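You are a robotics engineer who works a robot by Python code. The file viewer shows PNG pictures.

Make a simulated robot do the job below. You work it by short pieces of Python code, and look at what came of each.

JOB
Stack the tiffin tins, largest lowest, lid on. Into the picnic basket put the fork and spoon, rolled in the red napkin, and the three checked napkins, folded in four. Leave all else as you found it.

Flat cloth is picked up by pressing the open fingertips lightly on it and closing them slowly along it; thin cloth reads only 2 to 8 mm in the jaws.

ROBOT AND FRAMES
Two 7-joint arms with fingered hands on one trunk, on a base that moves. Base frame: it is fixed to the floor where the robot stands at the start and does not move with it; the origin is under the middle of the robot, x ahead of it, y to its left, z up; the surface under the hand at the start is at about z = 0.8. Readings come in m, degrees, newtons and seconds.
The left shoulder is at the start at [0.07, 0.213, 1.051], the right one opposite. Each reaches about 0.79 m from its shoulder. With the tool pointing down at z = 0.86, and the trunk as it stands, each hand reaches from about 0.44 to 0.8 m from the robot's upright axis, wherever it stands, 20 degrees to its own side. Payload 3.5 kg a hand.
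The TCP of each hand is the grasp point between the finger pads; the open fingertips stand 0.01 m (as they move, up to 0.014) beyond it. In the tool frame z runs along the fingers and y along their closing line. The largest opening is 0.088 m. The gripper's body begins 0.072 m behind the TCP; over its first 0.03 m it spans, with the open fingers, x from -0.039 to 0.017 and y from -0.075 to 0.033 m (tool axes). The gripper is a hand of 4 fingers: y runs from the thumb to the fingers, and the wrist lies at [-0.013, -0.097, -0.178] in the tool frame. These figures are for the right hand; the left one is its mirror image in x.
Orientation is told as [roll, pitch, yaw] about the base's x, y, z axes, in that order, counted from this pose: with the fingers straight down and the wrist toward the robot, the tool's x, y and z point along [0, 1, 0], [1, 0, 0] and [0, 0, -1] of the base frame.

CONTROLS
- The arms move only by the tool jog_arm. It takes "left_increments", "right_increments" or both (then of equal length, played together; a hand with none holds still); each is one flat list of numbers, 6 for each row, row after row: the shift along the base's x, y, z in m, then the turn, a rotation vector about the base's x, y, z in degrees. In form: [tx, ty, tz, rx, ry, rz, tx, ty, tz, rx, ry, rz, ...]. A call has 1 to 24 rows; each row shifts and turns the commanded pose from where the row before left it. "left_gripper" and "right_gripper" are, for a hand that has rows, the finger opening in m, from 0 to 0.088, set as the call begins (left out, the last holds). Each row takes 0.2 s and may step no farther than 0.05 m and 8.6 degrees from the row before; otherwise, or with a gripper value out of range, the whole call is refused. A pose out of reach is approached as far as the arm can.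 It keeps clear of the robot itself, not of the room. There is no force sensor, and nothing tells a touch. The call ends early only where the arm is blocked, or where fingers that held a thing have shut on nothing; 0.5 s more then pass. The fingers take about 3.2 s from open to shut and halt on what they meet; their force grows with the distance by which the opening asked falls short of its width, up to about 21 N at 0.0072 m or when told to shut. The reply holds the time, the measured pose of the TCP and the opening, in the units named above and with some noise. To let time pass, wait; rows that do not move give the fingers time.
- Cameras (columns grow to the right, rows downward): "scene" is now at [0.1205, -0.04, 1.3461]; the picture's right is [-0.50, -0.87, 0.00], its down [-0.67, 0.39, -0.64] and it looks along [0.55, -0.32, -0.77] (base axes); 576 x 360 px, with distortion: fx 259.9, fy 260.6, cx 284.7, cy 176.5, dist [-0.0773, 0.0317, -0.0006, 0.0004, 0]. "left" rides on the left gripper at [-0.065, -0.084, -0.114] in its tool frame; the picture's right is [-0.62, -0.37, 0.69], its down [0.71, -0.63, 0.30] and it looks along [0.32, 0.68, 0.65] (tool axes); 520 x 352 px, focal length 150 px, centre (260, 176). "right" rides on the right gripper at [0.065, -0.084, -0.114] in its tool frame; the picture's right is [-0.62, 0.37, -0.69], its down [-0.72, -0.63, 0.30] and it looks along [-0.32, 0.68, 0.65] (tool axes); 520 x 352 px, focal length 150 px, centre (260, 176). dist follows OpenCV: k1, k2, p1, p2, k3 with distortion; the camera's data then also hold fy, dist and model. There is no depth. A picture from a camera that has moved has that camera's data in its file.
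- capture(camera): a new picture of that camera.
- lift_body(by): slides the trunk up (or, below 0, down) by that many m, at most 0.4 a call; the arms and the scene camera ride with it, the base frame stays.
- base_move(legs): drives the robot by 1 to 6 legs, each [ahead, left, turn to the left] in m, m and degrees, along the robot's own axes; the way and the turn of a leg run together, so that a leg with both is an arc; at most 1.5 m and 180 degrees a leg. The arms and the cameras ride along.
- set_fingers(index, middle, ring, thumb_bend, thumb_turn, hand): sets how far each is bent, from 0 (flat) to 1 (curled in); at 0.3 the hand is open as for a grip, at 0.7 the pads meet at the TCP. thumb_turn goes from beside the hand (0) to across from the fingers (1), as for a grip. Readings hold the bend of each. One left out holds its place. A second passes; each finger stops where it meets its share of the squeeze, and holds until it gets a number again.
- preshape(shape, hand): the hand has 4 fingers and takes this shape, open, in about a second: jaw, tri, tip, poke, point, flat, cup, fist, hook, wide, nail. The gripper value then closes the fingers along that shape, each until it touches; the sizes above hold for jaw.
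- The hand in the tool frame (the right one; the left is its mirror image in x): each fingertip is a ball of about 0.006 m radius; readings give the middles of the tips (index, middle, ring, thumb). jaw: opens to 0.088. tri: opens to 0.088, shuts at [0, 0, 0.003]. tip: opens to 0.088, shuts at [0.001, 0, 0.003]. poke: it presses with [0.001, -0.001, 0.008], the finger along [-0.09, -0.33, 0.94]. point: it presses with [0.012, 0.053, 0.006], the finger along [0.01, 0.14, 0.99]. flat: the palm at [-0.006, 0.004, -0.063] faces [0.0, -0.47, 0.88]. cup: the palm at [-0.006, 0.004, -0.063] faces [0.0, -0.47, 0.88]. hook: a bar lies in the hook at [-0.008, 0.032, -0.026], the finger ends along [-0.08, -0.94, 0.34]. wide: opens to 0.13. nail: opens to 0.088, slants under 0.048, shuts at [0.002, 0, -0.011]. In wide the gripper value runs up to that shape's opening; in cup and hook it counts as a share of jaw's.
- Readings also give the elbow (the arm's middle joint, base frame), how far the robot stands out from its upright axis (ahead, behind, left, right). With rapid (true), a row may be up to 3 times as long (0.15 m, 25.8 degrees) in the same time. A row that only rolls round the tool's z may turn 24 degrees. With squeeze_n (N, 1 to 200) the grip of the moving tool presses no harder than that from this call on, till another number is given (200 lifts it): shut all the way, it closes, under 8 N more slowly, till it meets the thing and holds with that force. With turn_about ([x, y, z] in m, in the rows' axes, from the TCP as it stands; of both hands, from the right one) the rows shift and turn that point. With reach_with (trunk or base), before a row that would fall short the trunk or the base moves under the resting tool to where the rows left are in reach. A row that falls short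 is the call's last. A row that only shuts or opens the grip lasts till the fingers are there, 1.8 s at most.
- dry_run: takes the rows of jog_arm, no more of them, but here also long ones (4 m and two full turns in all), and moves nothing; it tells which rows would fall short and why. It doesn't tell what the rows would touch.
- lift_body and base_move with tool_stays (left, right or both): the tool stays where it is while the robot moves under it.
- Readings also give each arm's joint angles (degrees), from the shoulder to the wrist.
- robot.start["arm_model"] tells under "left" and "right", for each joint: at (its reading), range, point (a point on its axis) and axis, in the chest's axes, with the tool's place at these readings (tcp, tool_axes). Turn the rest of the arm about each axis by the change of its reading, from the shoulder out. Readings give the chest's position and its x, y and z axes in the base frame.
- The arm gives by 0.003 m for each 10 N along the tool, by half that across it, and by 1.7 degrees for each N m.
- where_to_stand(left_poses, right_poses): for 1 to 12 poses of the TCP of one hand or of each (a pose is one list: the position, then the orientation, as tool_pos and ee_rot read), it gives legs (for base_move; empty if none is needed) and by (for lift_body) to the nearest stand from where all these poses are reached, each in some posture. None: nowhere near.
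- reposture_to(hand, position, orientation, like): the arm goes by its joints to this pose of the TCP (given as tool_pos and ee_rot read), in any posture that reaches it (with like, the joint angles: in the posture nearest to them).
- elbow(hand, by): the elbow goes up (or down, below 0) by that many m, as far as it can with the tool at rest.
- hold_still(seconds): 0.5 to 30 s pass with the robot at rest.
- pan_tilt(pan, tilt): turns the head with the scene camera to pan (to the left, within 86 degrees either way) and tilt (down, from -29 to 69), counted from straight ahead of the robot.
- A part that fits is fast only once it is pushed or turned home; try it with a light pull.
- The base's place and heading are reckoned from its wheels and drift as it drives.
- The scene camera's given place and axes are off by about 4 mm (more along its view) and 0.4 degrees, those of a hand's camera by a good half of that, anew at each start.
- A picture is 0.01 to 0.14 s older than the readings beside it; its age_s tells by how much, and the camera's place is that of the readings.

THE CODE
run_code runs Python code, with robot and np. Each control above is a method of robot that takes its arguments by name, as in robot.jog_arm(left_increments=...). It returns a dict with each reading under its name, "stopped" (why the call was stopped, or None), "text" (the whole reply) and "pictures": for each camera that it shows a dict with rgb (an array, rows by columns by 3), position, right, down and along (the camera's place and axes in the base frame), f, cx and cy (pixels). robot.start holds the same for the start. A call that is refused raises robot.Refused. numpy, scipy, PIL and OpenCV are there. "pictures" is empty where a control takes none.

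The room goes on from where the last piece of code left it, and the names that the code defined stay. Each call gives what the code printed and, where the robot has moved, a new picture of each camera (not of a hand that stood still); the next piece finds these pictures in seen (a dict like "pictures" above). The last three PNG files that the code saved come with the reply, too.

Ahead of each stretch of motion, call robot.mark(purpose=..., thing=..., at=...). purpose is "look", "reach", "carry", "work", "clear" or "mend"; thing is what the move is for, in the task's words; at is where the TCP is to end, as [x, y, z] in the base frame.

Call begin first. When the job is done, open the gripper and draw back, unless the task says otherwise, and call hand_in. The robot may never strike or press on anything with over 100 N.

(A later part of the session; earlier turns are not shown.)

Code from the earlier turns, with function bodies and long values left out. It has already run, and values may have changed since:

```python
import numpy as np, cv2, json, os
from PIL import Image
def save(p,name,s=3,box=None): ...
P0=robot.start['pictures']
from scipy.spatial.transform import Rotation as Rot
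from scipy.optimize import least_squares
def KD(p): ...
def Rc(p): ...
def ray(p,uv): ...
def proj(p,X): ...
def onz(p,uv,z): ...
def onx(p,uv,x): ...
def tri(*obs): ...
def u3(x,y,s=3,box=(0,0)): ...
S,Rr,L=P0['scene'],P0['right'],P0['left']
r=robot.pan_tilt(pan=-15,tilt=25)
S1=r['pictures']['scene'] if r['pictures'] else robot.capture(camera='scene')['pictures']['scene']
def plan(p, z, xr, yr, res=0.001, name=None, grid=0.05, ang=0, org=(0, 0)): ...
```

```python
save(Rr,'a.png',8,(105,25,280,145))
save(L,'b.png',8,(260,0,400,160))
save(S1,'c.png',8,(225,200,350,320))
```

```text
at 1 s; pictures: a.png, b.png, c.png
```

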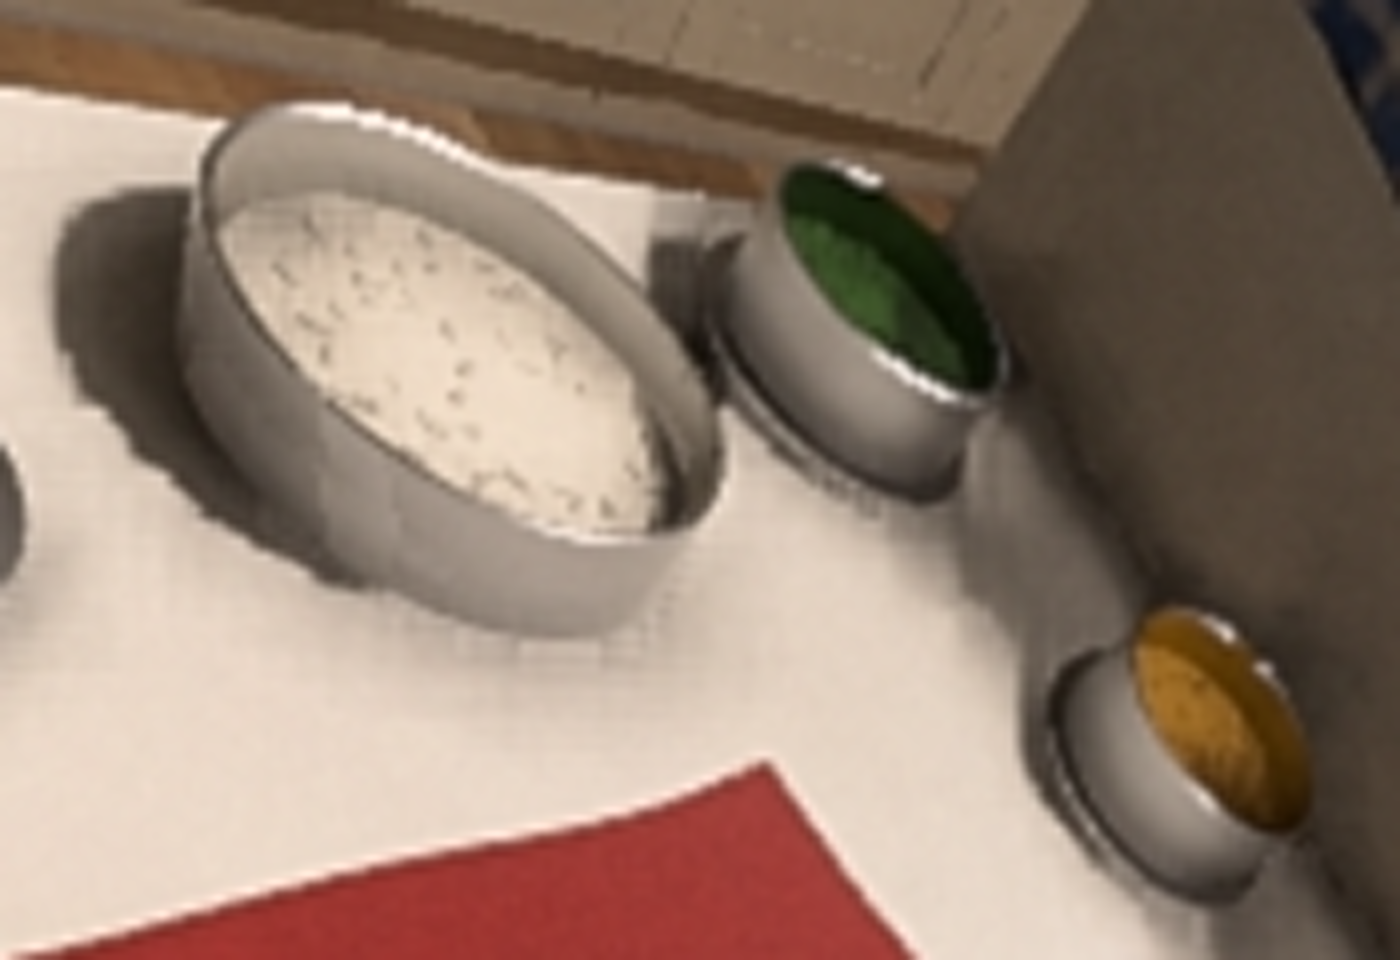

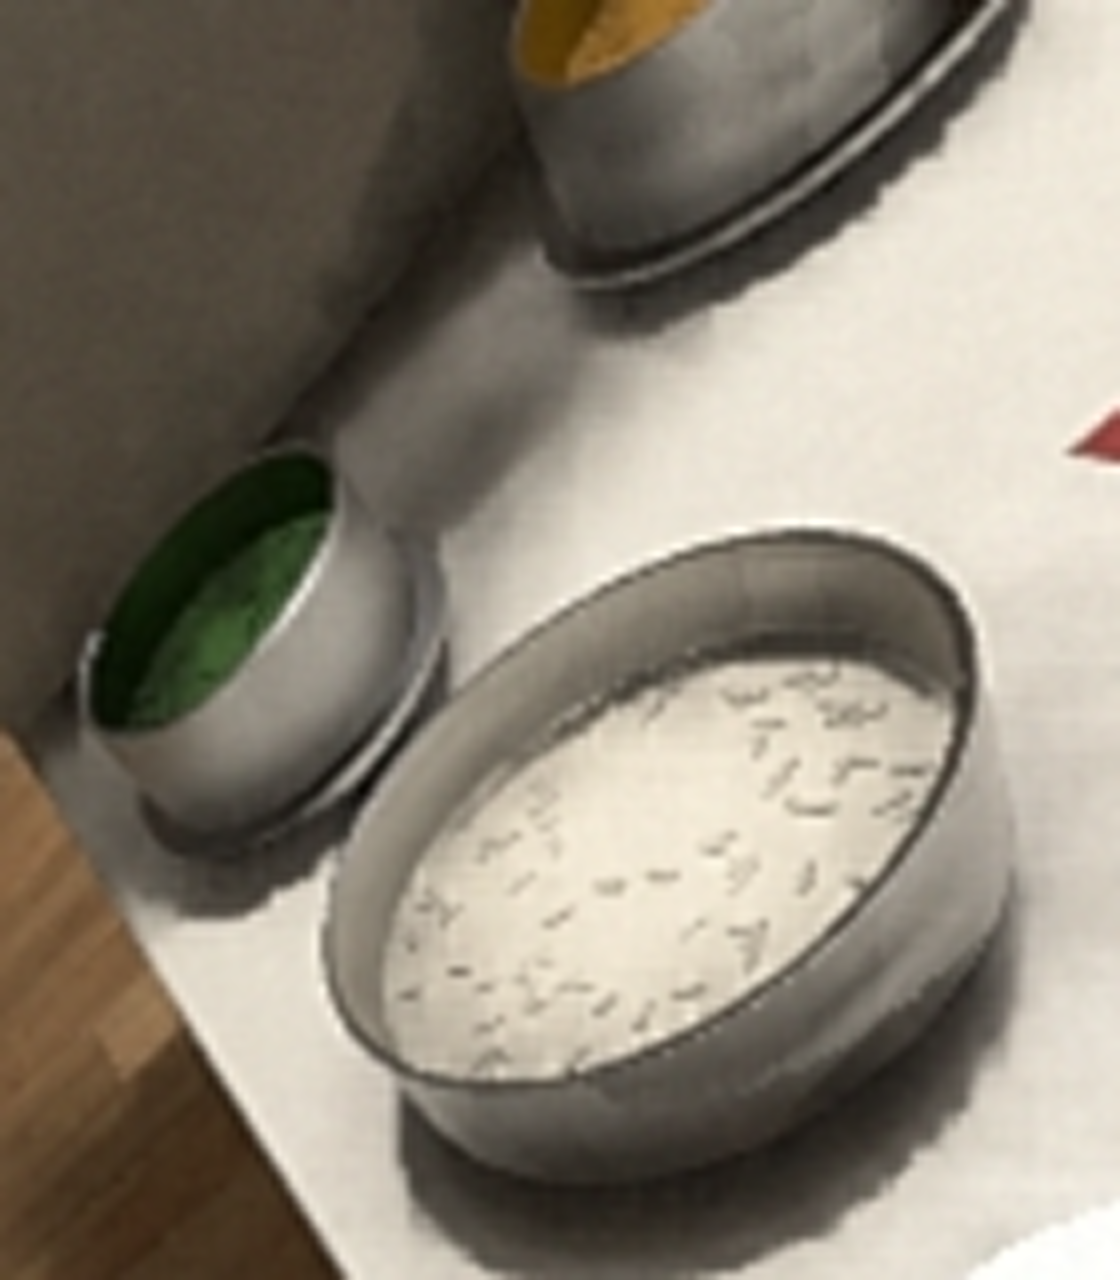

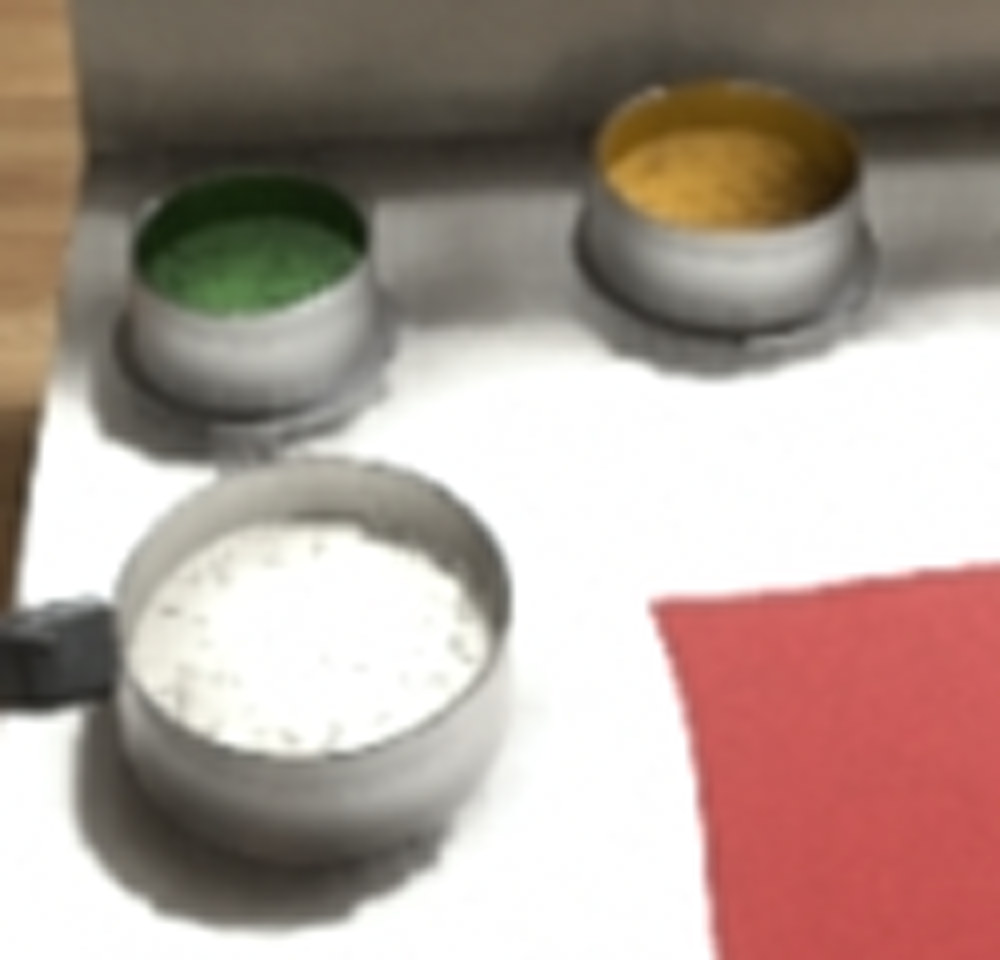

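```python
def fitcirc(obs,x0,fixz=None,fixr=None):
    rays=[ray(p,uv) for p,pts in obs for uv in pts]
    def res(v):
        z=fixz if fixz is not None else v[2]; r=fixr if fixr is not None else v[3]
        out=[]
        for o,d in rays:
            X=o+d*(z-o[2])/d[2]; out.append(np.hypot(X[0]-v[0],X[1]-v[1])-r)
        return out
    s=least_squares(res,x0); v=s.x.copy()
    if fixz is not None: v[2]=fixz
    if fixr is not None: v[3]=fixr
    return v,round(float(np.std(s.fun)),4)
def pp(pts,s,box): return [u3(x,y,s,box) for x,y in pts]
bS=(160,70);bR=(105,25);bL=(260,0);b1=(225,200)
rice=[(S,pp([(172,695),(200,620),(280,553),(400,528),(520,565),(565,640),(530,720),(430,787),(320,810),(215,778)],8,bS)),
(Rr,pp([(205,185),(240,125),(310,107),(440,140),(580,235),(690,360),(722,460),(690,520),(600,540),(470,500),(330,405),(240,285)],8,bR)),
(L,pp([(325,940),(365,810),(480,670),(640,570),(800,535),(920,570),(968,670),(935,795),(810,955),(660,1045),(520,1085),(390,1058)],8,bL)),
(S1,pp([(118,610),(180,505),(320,458),(450,495),(508,595),(460,700),(300,760),(170,720)],8,b1))]
yel=[(S,pp([(582,185),(625,125),(720,98),(820,120),(858,165),(815,215),(700,250),(615,230)],8,bS)),
(Rr,pp([(1133,650),(1175,608),(1250,655),(1310,770),(1285,835),(1210,800),(1155,725)],8,bR)),
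(S1,pp([(597,160),(640,103),(730,82),(820,110),(860,165),(820,215),(730,235),(635,212)],8,b1)),
(L,pp([(513,40),(530,78),(570,90),(640,62),(710,5)],8,bL))]
grn=[(S,pp([(107,360),(150,297),(260,258),(335,272),(362,315),(320,375),(210,418),(135,403)],8,bS)),
(Rr,pp([(778,190),(815,160),(880,185),(965,275),(1003,360),(975,402),(900,368),(815,285)],8,bR)),
(L,pp([(88,690),(115,600),(200,500),(290,448),(338,490),(305,590),(215,700),(135,737)],8,bL)),
(S1,pp([(133,255),(170,195),(260,170),(340,190),(372,235),(335,288),(240,318),(165,300)],8,b1))]
for n,o,x0 in(('rice',rice,[.65,-.1,.86,.06]),('yel',yel,[.85,-.33,.86,.06]),('grn',grn,[.85,-.1,.86,.05])):
    print(n,fitcirc(o,x0))
    for k in o: print('   ',fitcirc([k],x0,fixz=0.857))
lid=[(Rr,pp([(15,195),(60,145),(150,143),(260,190),(322,260),(290,310),(220,318),(100,285)],3,(0,0))),
(L,pp([(1098,565),(1150,475),(1285,440),(1420,480),(1468,570),(1410,655),(1285,688),(1150,648)],3,(0,0))),
(S,pp([(297,1170),(340,1060),(480,1000),(640,1180),(570,1268),(450,1297),(335,1255)],8,bS))]
print('lid',fitcirc(lid,[.48,-.06,.81,.05]))
for k in lid: print('   ',fitcirc([k],[.48,-.06,.81,.05],fixz=0.809))
# rail
for n,a,b in (('blue TR',(950,412),(1012,158)),('yel TL',(988,408),(1033,200)),('yel TR',(1190,406),(1132,413)),('grn TL',(1222,403),(1146,449))):
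    print(n,tri((S1,u3(*a)),(Rr,u3(*b))))
for n,a,b in (('blue BL',(740,527),(779,29)),('blue BR',(935,521),(886,248)),('yel BL',(978,517),(914,285)),('yel BR',(1166,515),(1000,456)),('grn BL',(1203,506),(1030,492))):
    print(n,tri((S1,u3(*a)),(Rr,u3(*b))))
print(onz(S1,u3(708,655),.8),onz(S1,u3(1160,635),.8))
```

```text
rice (array([ 0.6568, -0.103 ,  0.8478,  0.0667]), 0.003)
    (array([ 0.65  , -0.1026,  0.857 ,  0.0653]), 0.0009)
    (array([ 0.6479, -0.1092,  0.857 ,  0.0647]), 0.0007)
    (array([ 0.6422, -0.0973,  0.857 ,  0.0635]), 0.0005)
    (array([ 0.6515, -0.104 ,  0.857 ,  0.0657]), 0.0006)
yel (array([ 0.867 , -0.3312,  0.8491,  0.0593]), 0.0044)
    (array([ 0.8569, -0.3281,  0.857 ,  0.0577]), 0.0013)
    (array([ 0.8546, -0.3255,  0.857 ,  0.0568]), 0.0008)
    (array([ 0.8579, -0.3308,  0.857 ,  0.0585]), 0.0017)
    (array([ 0.838 , -0.3153,  0.857 ,  0.0533]), 0.0013)
grn (array([ 0.8535, -0.1144,  0.8523,  0.0506]), 0.0048)
    (array([ 0.8499, -0.1161,  0.857 ,  0.05  ]), 0.0015)
    (array([ 0.8477, -0.113 ,  0.857 ,  0.05  ]), 0.0009)
    (array([ 0.8352, -0.1108,  0.857 ,  0.0486]), 0.0008)
    (array([ 0.8516, -0.1166,  0.857 ,  0.05  ]), 0.0007)
lid (array([ 0.485 , -0.0672,  0.8095,  0.0533]), 0.0026)
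    (array([ 0.486 , -0.0684,  0.809 ,  0.0534]), 0.0011)
    (array([ 0.4816, -0.0645,  0.809 ,  0.0533]), 0.0007)
    (array([ 0.4882, -0.0694,  0.809 ,  0.0537]), 0.0011)
blue TR (array([ 0.9026, -0.3341,  1.141 ]), [0.0028, 0.0028])
yel TL (array([ 0.8976, -0.3754,  1.1431]), [0.0038, 0.0038])
yel TR (array([ 0.8502, -0.5984,  1.1446]), [0.003, 0.003])
grn TL (array([ 0.8612, -0.651 ,  1.142 ]), [0.0025, 0.0025])
blue BL (array([ 0.9322, -0.105 ,  1.0199]), [0.0015, 0.0015])
blue BR (array([ 0.9042, -0.3236,  1.0119]), [0.0032, 0.0032])
yel BL (array([ 0.8897, -0.3708,  1.0195]), [0.0014, 0.0014])
yel BR (array([ 0.8296, -0.5763,  1.0232]), [0.0031, 0.0031])
grn BL (array([ 0.8424, -0.6403,  1.025 ]), [0.0012, 0.0012])
[ 1.0232 -0.0608  0.8   ] [ 0.9072 -0.6684  0.8   ]
at 1 s; pictures: none, as the robot has not moved
```

```python
AM=robot.start['arm_model']
R0=np.array([[0,1,0],[1,0,0],[0,0,-1.]]).T
def rpy2R(rpy): return Rot.from_euler('xyz',rpy,degrees=True).as_matrix()@R0
def R2rpy(R): return Rot.from_matrix(R@R0.T).as_euler('xyz',degrees=True)
def rod(a,t):
    K=np.array([[0,-a[2],a[1]],[a[2],0,-a[0]],[-a[1],a[0],0]]);return np.eye(3)+np.sin(t)*K+(1-np.cos(t))*K@K
ARM={}
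for h in AM:
    m=AM[h]; ax=np.array(m['axis']);ax/=np.linalg.norm(ax,axis=1)[:,None]
    U,_,V=np.linalg.svd(np.array(m['tool_axes']).T)
    ARM[h]=dict(at=np.array(m['at']),rg=np.array(m['range']),pt=np.array(m['point']),ax=ax,tcp=np.array(m['tcp']),Rt=U@V)
def fk(h,q):
    m=ARM[h];R=np.eye(3);t=np.zeros(3);pts=[];axs=[]
    for i in range(7):
        pts.append(R@m['pt'][i]+t);axs.append(R@m['ax'][i])
        Ri=rod(m['ax'][i],np.radians(q[i]-m['at'][i]));t=t+R@(m['pt'][i]-Ri@m['pt'][i]);R=R@Ri
    return R@m['tcp']+t,R@m['Rt'],np.array(pts),np.array(axs)
def ik(h,p,R,q0=None,marg=3,it=80):
    m=ARM[h];q=np.array(m['at'] if q0 is None else q0,float);lo=m['rg'][:,0]+marg;hi=m['rg'][:,1]-marg
    q=q.clip(lo,hi)
    for k in range(it):
        P,Rq,pts,axs=fk(h,q)
        e=np.r_[p-P,0.25*Rot.from_matrix(R@Rq.T).as_rotvec()]
        if np.linalg.norm(e)<3e-4:break
        J=np.vstack([np.cross(axs,P-pts).T,0.25*axs.T])
        act=np.ones(7)
        for _ in range(3):
            Ja=J*act;dq=Ja.T@np.linalg.solve(Ja@Ja.T+4e-4*np.eye(6),e)
            bad=((q<=lo+1e-6)&(dq<0))|((q>=hi-1e-6)&(dq>0))
            if not bad.any():break
            act[bad]=0
        dq=np.degrees(dq);dq*=min(1,15/(np.abs(dq).max()+1e-9));q=(q+dq).clip(lo,hi)
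    return q,float(np.linalg.norm(e)),pts
# reach map in the chest frame for the right arm, tool down
for dz in(-0.24,-0.34,-0.44):
  for pitch in (0,-25):
    print('dz',dz,'pitch',pitch)
    for y in(0.05,-0.1,-0.2,-0.35,-0.5):
        s=''
        for x in np.arange(0.25,0.91,0.05):
            q,e,pts=ik('right',np.array([x,y,dz]),rpy2R([0,pitch,0]))
            s+=' %5.2f'%pts[3][2] if e<0.002 else '   .  '
        print('%5.2f'%y,s)
print('     ',''.join(' %5.2f'%x for x in np.arange(0.25,0.91,0.05)))
print(rpy2R([0,-25,0]))
```

```text
dz -0.24 pitch 0
 0.05    .     .    0.17  0.18  0.17  0.16  0.14  0.11  0.06   .     .     .     .     .  
-0.10    .     .     .    0.22  0.21  0.20  0.18  0.15  0.12  0.07   .     .     .     .  
-0.20    .     .     .     .    0.20  0.18  0.17  0.14  0.11  0.07 -0.03   .     .     .  
-0.35    .     .    0.13  0.16  0.15  0.14  0.12  0.11  0.08  0.04   .     .     .     .  
-0.50   0.17  0.17  0.16  0.15  0.14  0.12  0.10  0.07 -0.01   .     .     .     .     .  
dz -0.24 pitch -25
 0.05    .     .     .     .     .    0.10  0.10  0.09  0.07  0.03 -0.05   .     .     .  
-0.10    .     .     .     .    0.13  0.16  0.15  0.14  0.12  0.09  0.05 -0.04   .     .  
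-0.20    .     .     .     .    0.17  0.16  0.15  0.13  0.11  0.08  0.04 -0.02   .     .  
-0.35    .     .     .    0.12  0.13  0.12  0.12  0.10  0.09  0.06  0.02   .     .     .  
-0.50   0.12  0.12  0.12  0.12  0.11  0.10  0.09  0.07  0.04 -0.01   .     .     .     .  
dz -0.34 pitch 0
 0.05    .     .    0.03  0.07  0.08  0.07  0.06  0.03 -0.05   .     .     .     .     .  
-0.10    .     .    0.11  0.13  0.13  0.12  0.10  0.08  0.05 -0.01   .     .     .     .  
-0.20    .     .     .    0.11  0.11  0.11  0.09  0.07  0.04 -0.01   .     .     .     .  
-0.35    .    0.06  0.08  0.08  0.08  0.07  0.06  0.04  0.01 -0.05   .     .     .     .  
-0.50   0.09  0.09  0.08  0.07  0.06  0.05  0.03 -0.01 -0.08   .     .     .     .     .  
dz -0.34 pitch -25
 0.05    .     .     .     .     .   -0.00  0.01  0.00 -0.02 -0.07   .     .     .     .  
-0.10    .     .   -0.00  0.00 -0.04  0.05  0.06  0.05  0.04  0.01 -0.05   .     .     .  
-0.20    .     .     .    0.02  0.03  0.07  0.07  0.05  0.03  0.00 -0.04   .     .     .  
-0.35  -0.02 -0.02 -0.01  0.01  0.02  0.03  0.04  0.03  0.01 -0.02 -0.08   .     .     .  
-0.50   0.03  0.03  0.03  0.03  0.03  0.02  0.01 -0.01 -0.05   .     .     .     .     .  
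dz -0.44 pitch 0
 0.05    .     .   -0.06 -0.03 -0.02 -0.02 -0.04 -0.08   .     .     .     .     .     .  
-0.10  -0.12 -0.06 -0.00  0.02  0.03  0.03  0.01 -0.01 -0.05   .     .     .     .     .  
-0.20  -0.08 -0.04  0.01  0.01  0.02  0.01  0.00 -0.02 -0.05   .     .     .     .     .  
-0.35  -0.05 -0.03 -0.01 -0.01 -0.01 -0.01 -0.02 -0.04 -0.08   .     .     .     .     .  
-0.50   0.01 -0.00 -0.01 -0.01 -0.02 -0.04 -0.07 -0.13   .     .     .     .     .     .  
dz -0.44 pitch -25
 0.05    .   -0.21 -0.23 -0.19 -0.11 -0.09 -0.08 -0.09 -0.13   .     .     .     .     .  
-0.10    .     .   -0.10 -0.08 -0.07 -0.05 -0.04 -0.04 -0.07 -0.11   .     .     .     .  
-0.20  -0.21 -0.21 -0.20 -0.10 -0.06 -0.03 -0.03 -0.04 -0.06 -0.10   .     .     .     .  
-0.35  -0.10 -0.11 -0.10 -0.08 -0.07 -0.05 -0.05 -0.06 -0.08 -0.14   .     .     .     .  
-0.50  -0.06 -0.07 -0.07 -0.07 -0.07 -0.08 -0.09 -0.13   .     .     .     .     .     .  
        0.25  0.30  0.35  0.40  0.45  0.50  0.55  0.60  0.65  0.70  0.75  0.80  0.85  0.90
[[ 0.      0.9063  0.4226]
 [ 1.      0.      0.    ]
 [ 0.      0.4226 -0.9063]]
at 1 s; pictures: none, as the robot has not moved
```

```python
TH=-10.2
def Rz(a): return Rot.from_euler('z',a,degrees=True).as_matrix()
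def T2W(p): return Rz(TH)@np.array(p,float)
def W2T(p): return Rz(-TH)@np.array(p,float)
for z in (0.15,0.25,0.35):
    print(z,[onz(Rr,u3(*a),z)[:2] for a in((0,650),(45,680),(82,770),(0,930))],[onz(L,u3(*a),z)[:2] for a in((1315,1040),(1348,915),(1475,868),(1559,875))])
print('leg foot',W2T(onz(S,u3(730,960),0)))
for n,p in dict(rice=[.655,-.105,.852],yel=[.862,-.329,.852],grn=[.854,-.115,.852],lid=[.487,-.068,.83]).items(): print(n,W2T(p))
def tst(h,stand,zc,p,rpy,q0=None):
    q,e,pts=ik(h,np.array([p[0]-stand[0],p[1]-stand[1],p[2]-zc]),rpy2R(rpy),q0); return np.round(q),round(e,4),np.round(pts[3]+[stand[0],stand[1],zc],2)
for st in((0.14,-0.22),(0.17,-0.22)):
  for zc in (1.05,):
    print(st,zc)
    for n,p,o in (('yel',[.906,-.171,.83],[0,0,0]),('yel',[.906,-.171,.83],[0,0,-20]),('yel up',[.88,-.15,.90],[0,0,-20]),('grn',[.861,.038,.83],[0,0,0]),('on1',[.663,.013,.88],[0,0,-20]),('on2',[.663,.013,.93],[0,0,0]),('on2up',[.663,.013,1.0],[0,0,0])):
        print('  ',n,o,tst('left',st,zc,p,o))
```

```text
0.15 [array([ 0.2625, -0.0267]), array([ 0.2584, -0.0777]), array([ 0.2084, -0.1818]), array([ 0.0843, -0.2646])] [array([0.1844, 0.1936]), array([0.2577, 0.071 ]), array([ 0.2543, -0.0546]), array([ 0.2305, -0.0985])]
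0.25 [array([ 0.2692, -0.0553]), array([ 0.2655, -0.1012]), array([ 0.2205, -0.1949]), array([ 0.1086, -0.2696])] [array([0.2111, 0.1714]), array([0.2766, 0.0619]), array([ 0.2735, -0.0501]), array([ 0.2523, -0.0893])]
0.35 [array([ 0.2758, -0.0838]), array([ 0.2726, -0.1247]), array([ 0.2325, -0.2081]), array([ 0.133 , -0.2745])] [array([0.2379, 0.1491]), array([0.2954, 0.0528]), array([ 0.2927, -0.0457]), array([ 0.2741, -0.0801])]
leg foot [0.4207 0.0827 0.    ]
rice [0.6632 0.0126 0.852 ]
yel [ 0.9066 -0.1712  0.852 ]
grn [0.8609 0.038  0.852 ]
lid [0.4913 0.0193 0.83  ]
(0.14, -0.22) 1.05
   yel [0, 0, 0] (array([ 95., -16., -10.,  20.,  -0., -38.,  19.]), 0.0265, array([ 0.49, -0.08,  1.01]))
   yel [0, 0, -20] (array([ 96., -10.,   8.,  20.,  -0., -37., -11.]), 0.0288, array([ 0.5 , -0.07,  1.01]))
   yel up [0, 0, -20] (array([ 98.,  -9.,   9.,  11.,   0., -50., -13.]), 0.0024, array([ 0.5 , -0.06,  1.06]))
   grn [0, 0, 0] (array([109.,  11.,  14.,  48.,  11., -24., -19.]), 0.0002, array([0.49, 0.04, 1.12]))
   on1 [0, 0, -20] (array([148.,  29.,  10., 113.,   9.,  -3., -39.]), 0.0, array([0.37, 0.13, 1.25]))
   on2 [0, 0, 0] (array([155.,  22.,  15., 115.,  23.,  -3., -14.]), 0.0002, array([0.35, 0.1 , 1.29]))
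   on2up [0, 0, 0] (array([163.,  22.,  16., 110.,  27., -15., -16.]), 0.0, array([0.32, 0.1 , 1.31]))
(0.17, -0.22) 1.05
   yel [0, 0, 0] (array([ 91., -16., -11.,  11.,   0., -45.,  19.]), 0.0011, array([ 0.52, -0.08,  1.03]))
   yel [0, 0, -20] (array([ 91., -11.,   7.,  11.,   0., -43., -11.]), 0.0031, array([ 0.53, -0.07,  1.03]))
   yel up [0, 0, -20] (array([114.,  -4.,  21.,  45.,  11., -33., -23.]), 0.0001, array([ 0.52, -0.04,  1.15]))
   grn [0, 0, 0] (array([116.,  13.,  13.,  63.,  11., -16., -19.]), 0.0001, array([0.51, 0.06, 1.15]))
   on1 [0, 0, -20] (array([152.,  32.,   9., 120.,  11.,   0., -40.]), 0.0, array([0.38, 0.15, 1.26]))
   on2 [0, 0, 0] (array([159.,  24.,  14., 122.,  25.,  -1., -13.]), 0.0, array([0.36, 0.11, 1.29]))
   on2up [0, 0, 0] (array([167.,  25.,  18., 117.,  31., -13., -15.]), 0.0, array([0.32, 0.11, 1.31]))
at 1 s; pictures: none, as the robot has not moved
```

```python
def toT(p):
    q=dict(p)
    for k in('position','right','down','along'): q[k]=W2T(p[k])
    return q
ST={}
def upd(r):
    ST.clear();ST.update(r);return r
def pose(h,r=None):
    r=r or ST
    return W2T(r[h+'_tool_pos']),Rz(-TH)@rpy2R(r[h+'_ee_rot'])
def status(r=None):
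    r=r or ST
    print('t',r['clock'],'stopped',r['stopped'],'base',W2T(list(r['robot x, y, heading'][:2])+[0])[:2],round(r['robot x, y, heading'][2]-TH,2),'zc',r['chest position'][2])
    for h in('left','right'):
        p,R=pose(h,r);print(' ',h,p,np.round(R2rpy(R),1),'w',r[h+'_width'],r[h+'_shape'],'q',r[h+'_joint angles'],'elb',np.round(W2T(r[h+'_elbow']),2))
def cap(c):
    r=robot.capture(camera=c); return toT(r['pictures'][c])
def mark(purpose,thing,at): robot.mark(purpose=purpose,thing=thing,at=[round(float(x),4) for x in T2W(at)])
mark('reach','tiffin tins',[0.692,-0.166,0.964])
r=upd(robot.base_move(legs=[[0.156,-0.234,-10.2]]));status()
r=upd(robot.pan_tilt(pan=5,tilt=42))
A={c:cap(c) for c in('scene','left','right')}
print(r['stands out'])
save(A['scene'],'a.png',3);save(A['left'],'b.png',3);save(A['right'],'c.png',3)
```

```text
t 3.9 stopped None base [ 0.1765 -0.2137] 0.2 zc 1.0506
  left [ 0.6914 -0.161   0.9638] [0.4 0.5 0.3] w 0.0875 jaw q [154.5, -0.5, 35.2, 108.1, 31.7, -12.7, 11.0] elb [ 0.39 -0.02  1.31]
  right [ 0.5912 -0.5935  1.0441] [0.  0.  0.4] w 0.0878 jaw q [154.4, -12.6, -71.9, 115.1, -68.3, -19.2, -12.2] elb [ 0.38 -0.39  1.31]
[0.58, 0.26, 0.28, 0.44]
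at 5 s; pictures: scene, right, left, a.png, b.png, c.png
```

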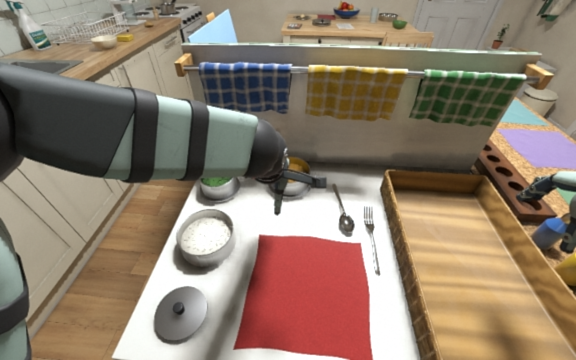

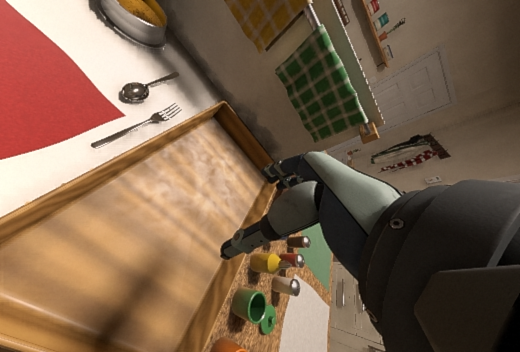

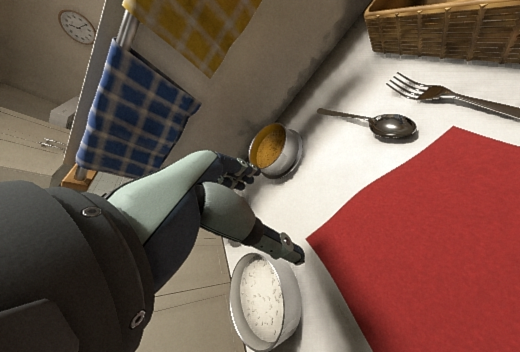

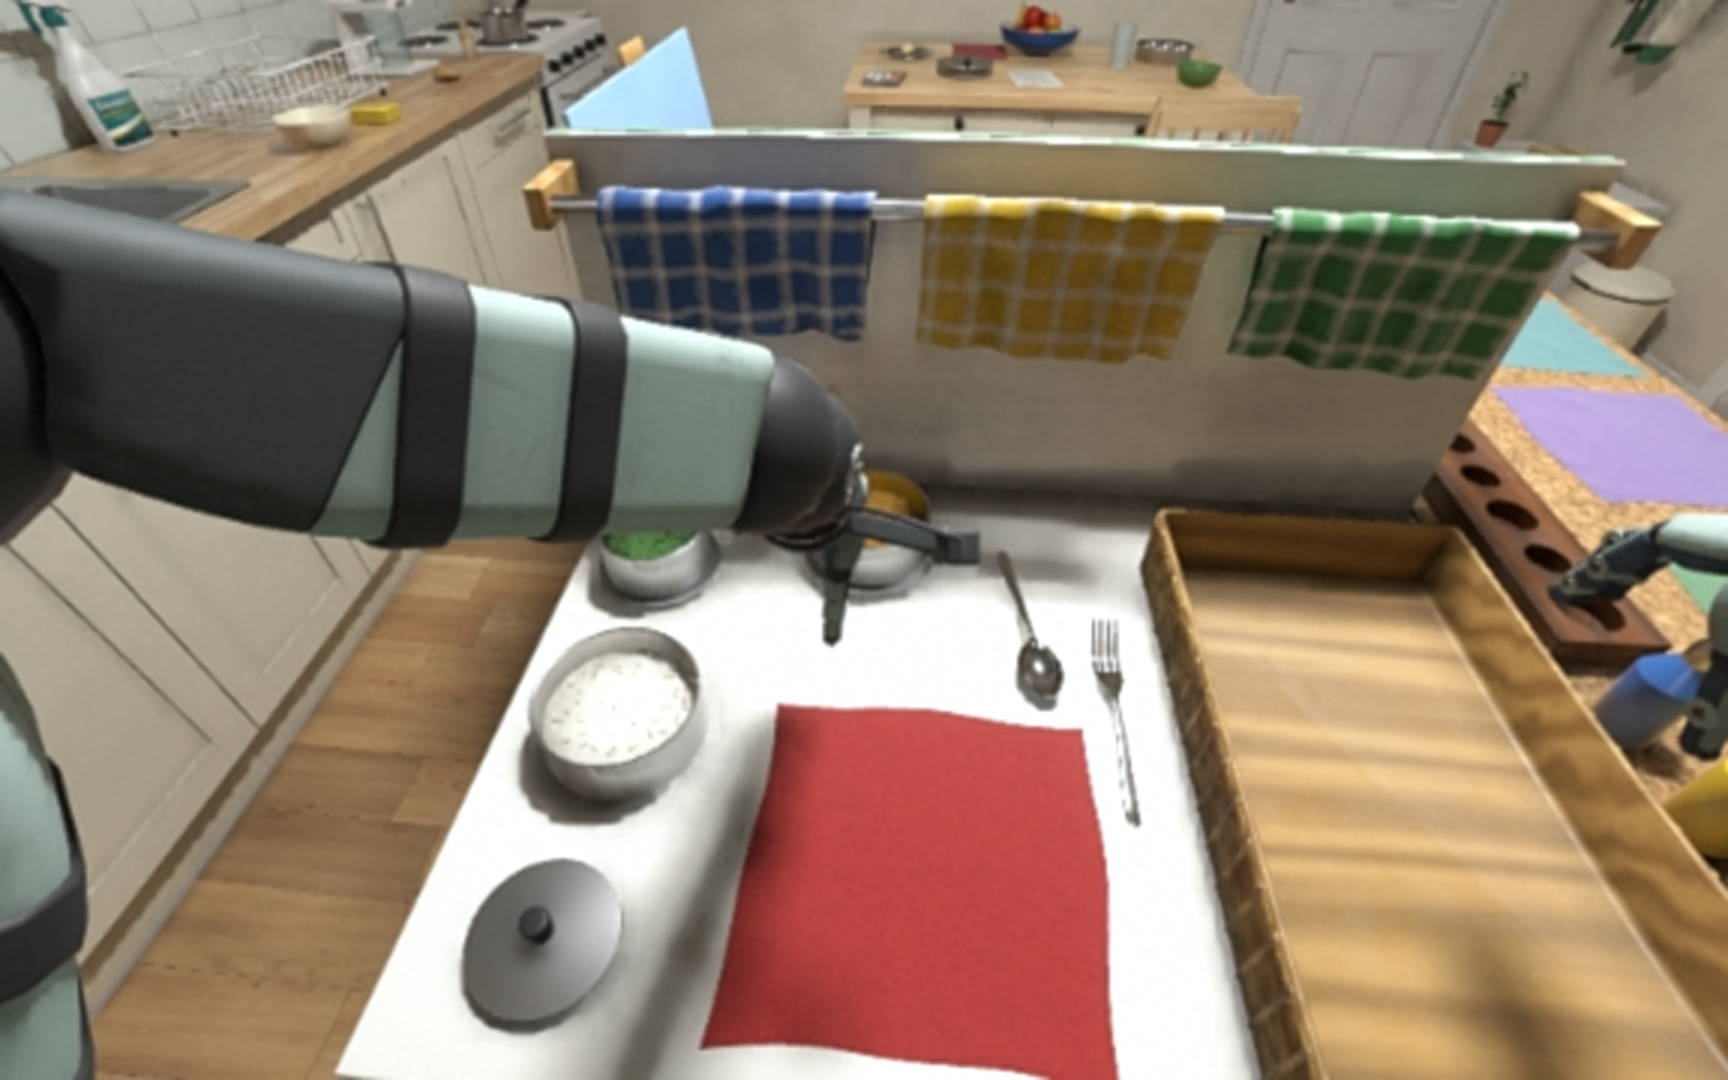

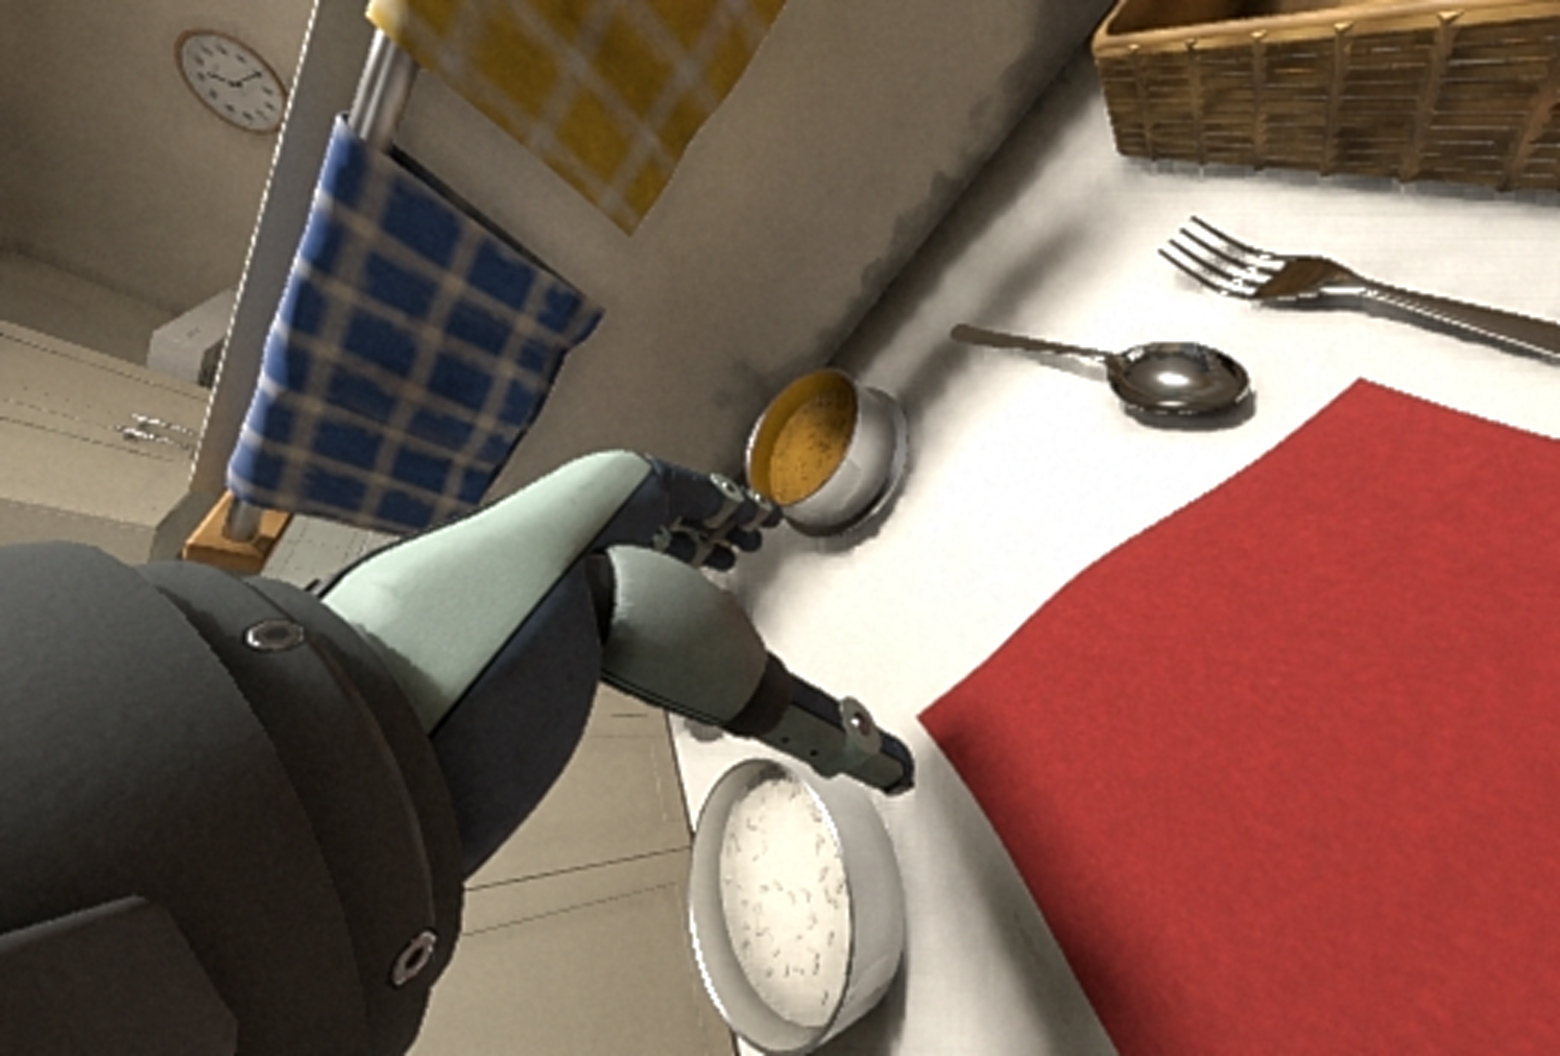

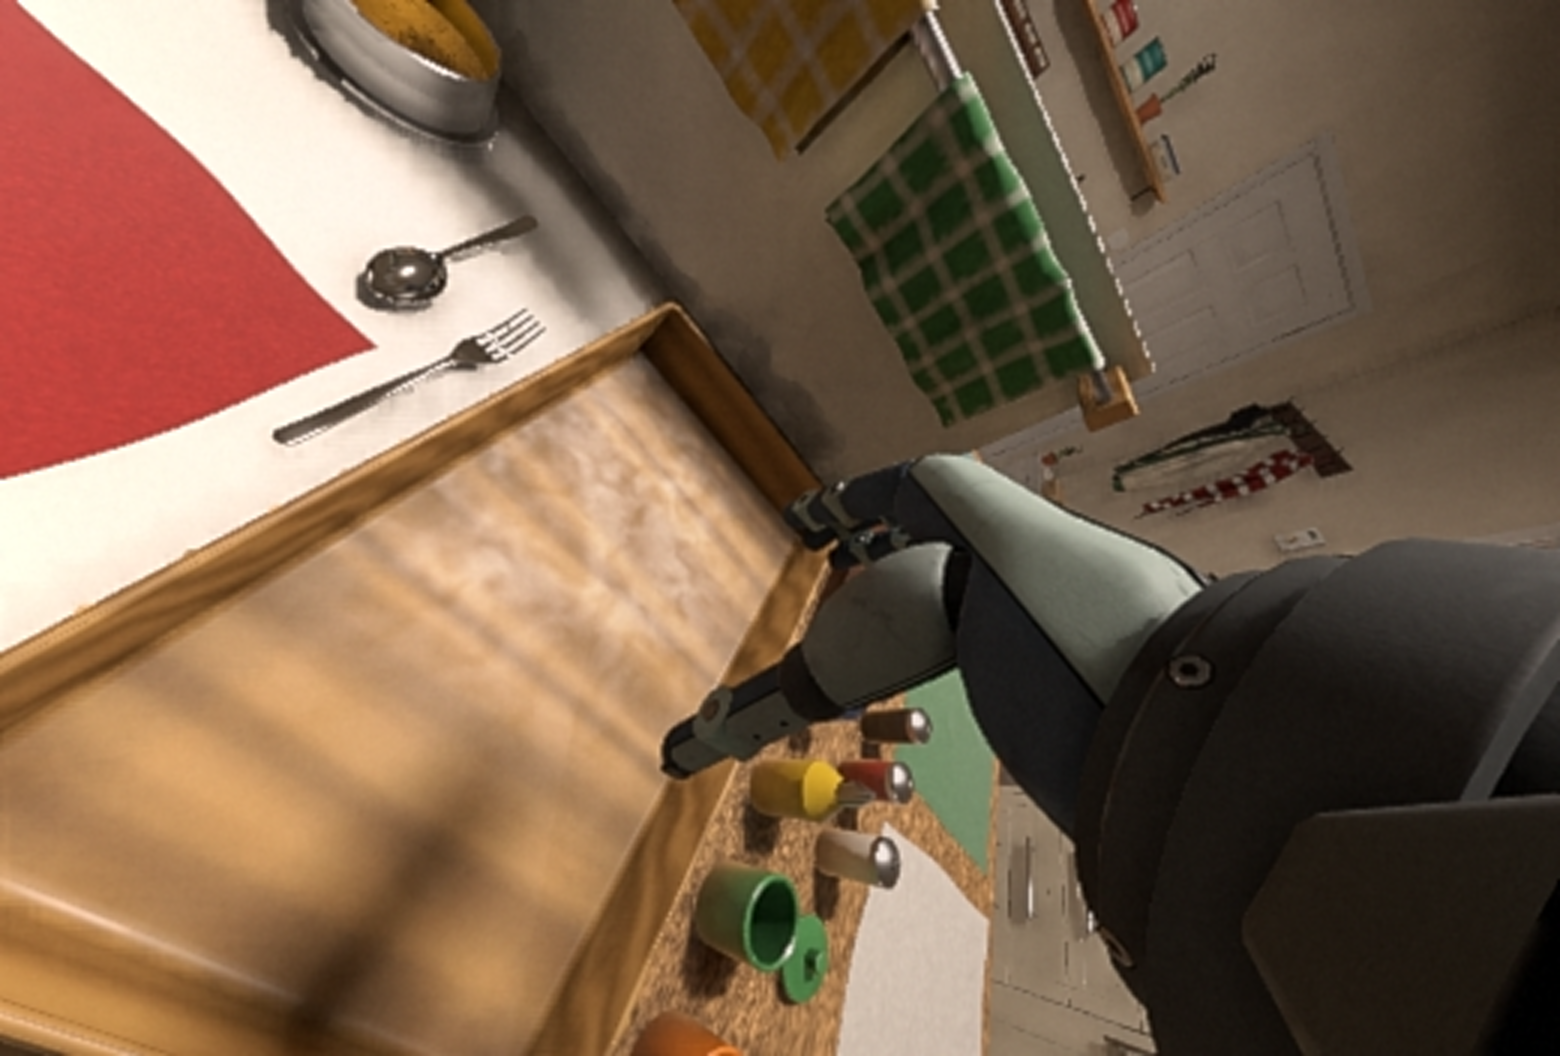

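```python
save(A['left'],'a.png',12,(220,110,320,200))
save(A['left'],'b.png',10,(215,240,315,352))
save(A['scene'],'c.png',7,(145,150,325,350))
```

```text
at 5 s; pictures: a.png, b.png, c.png
```

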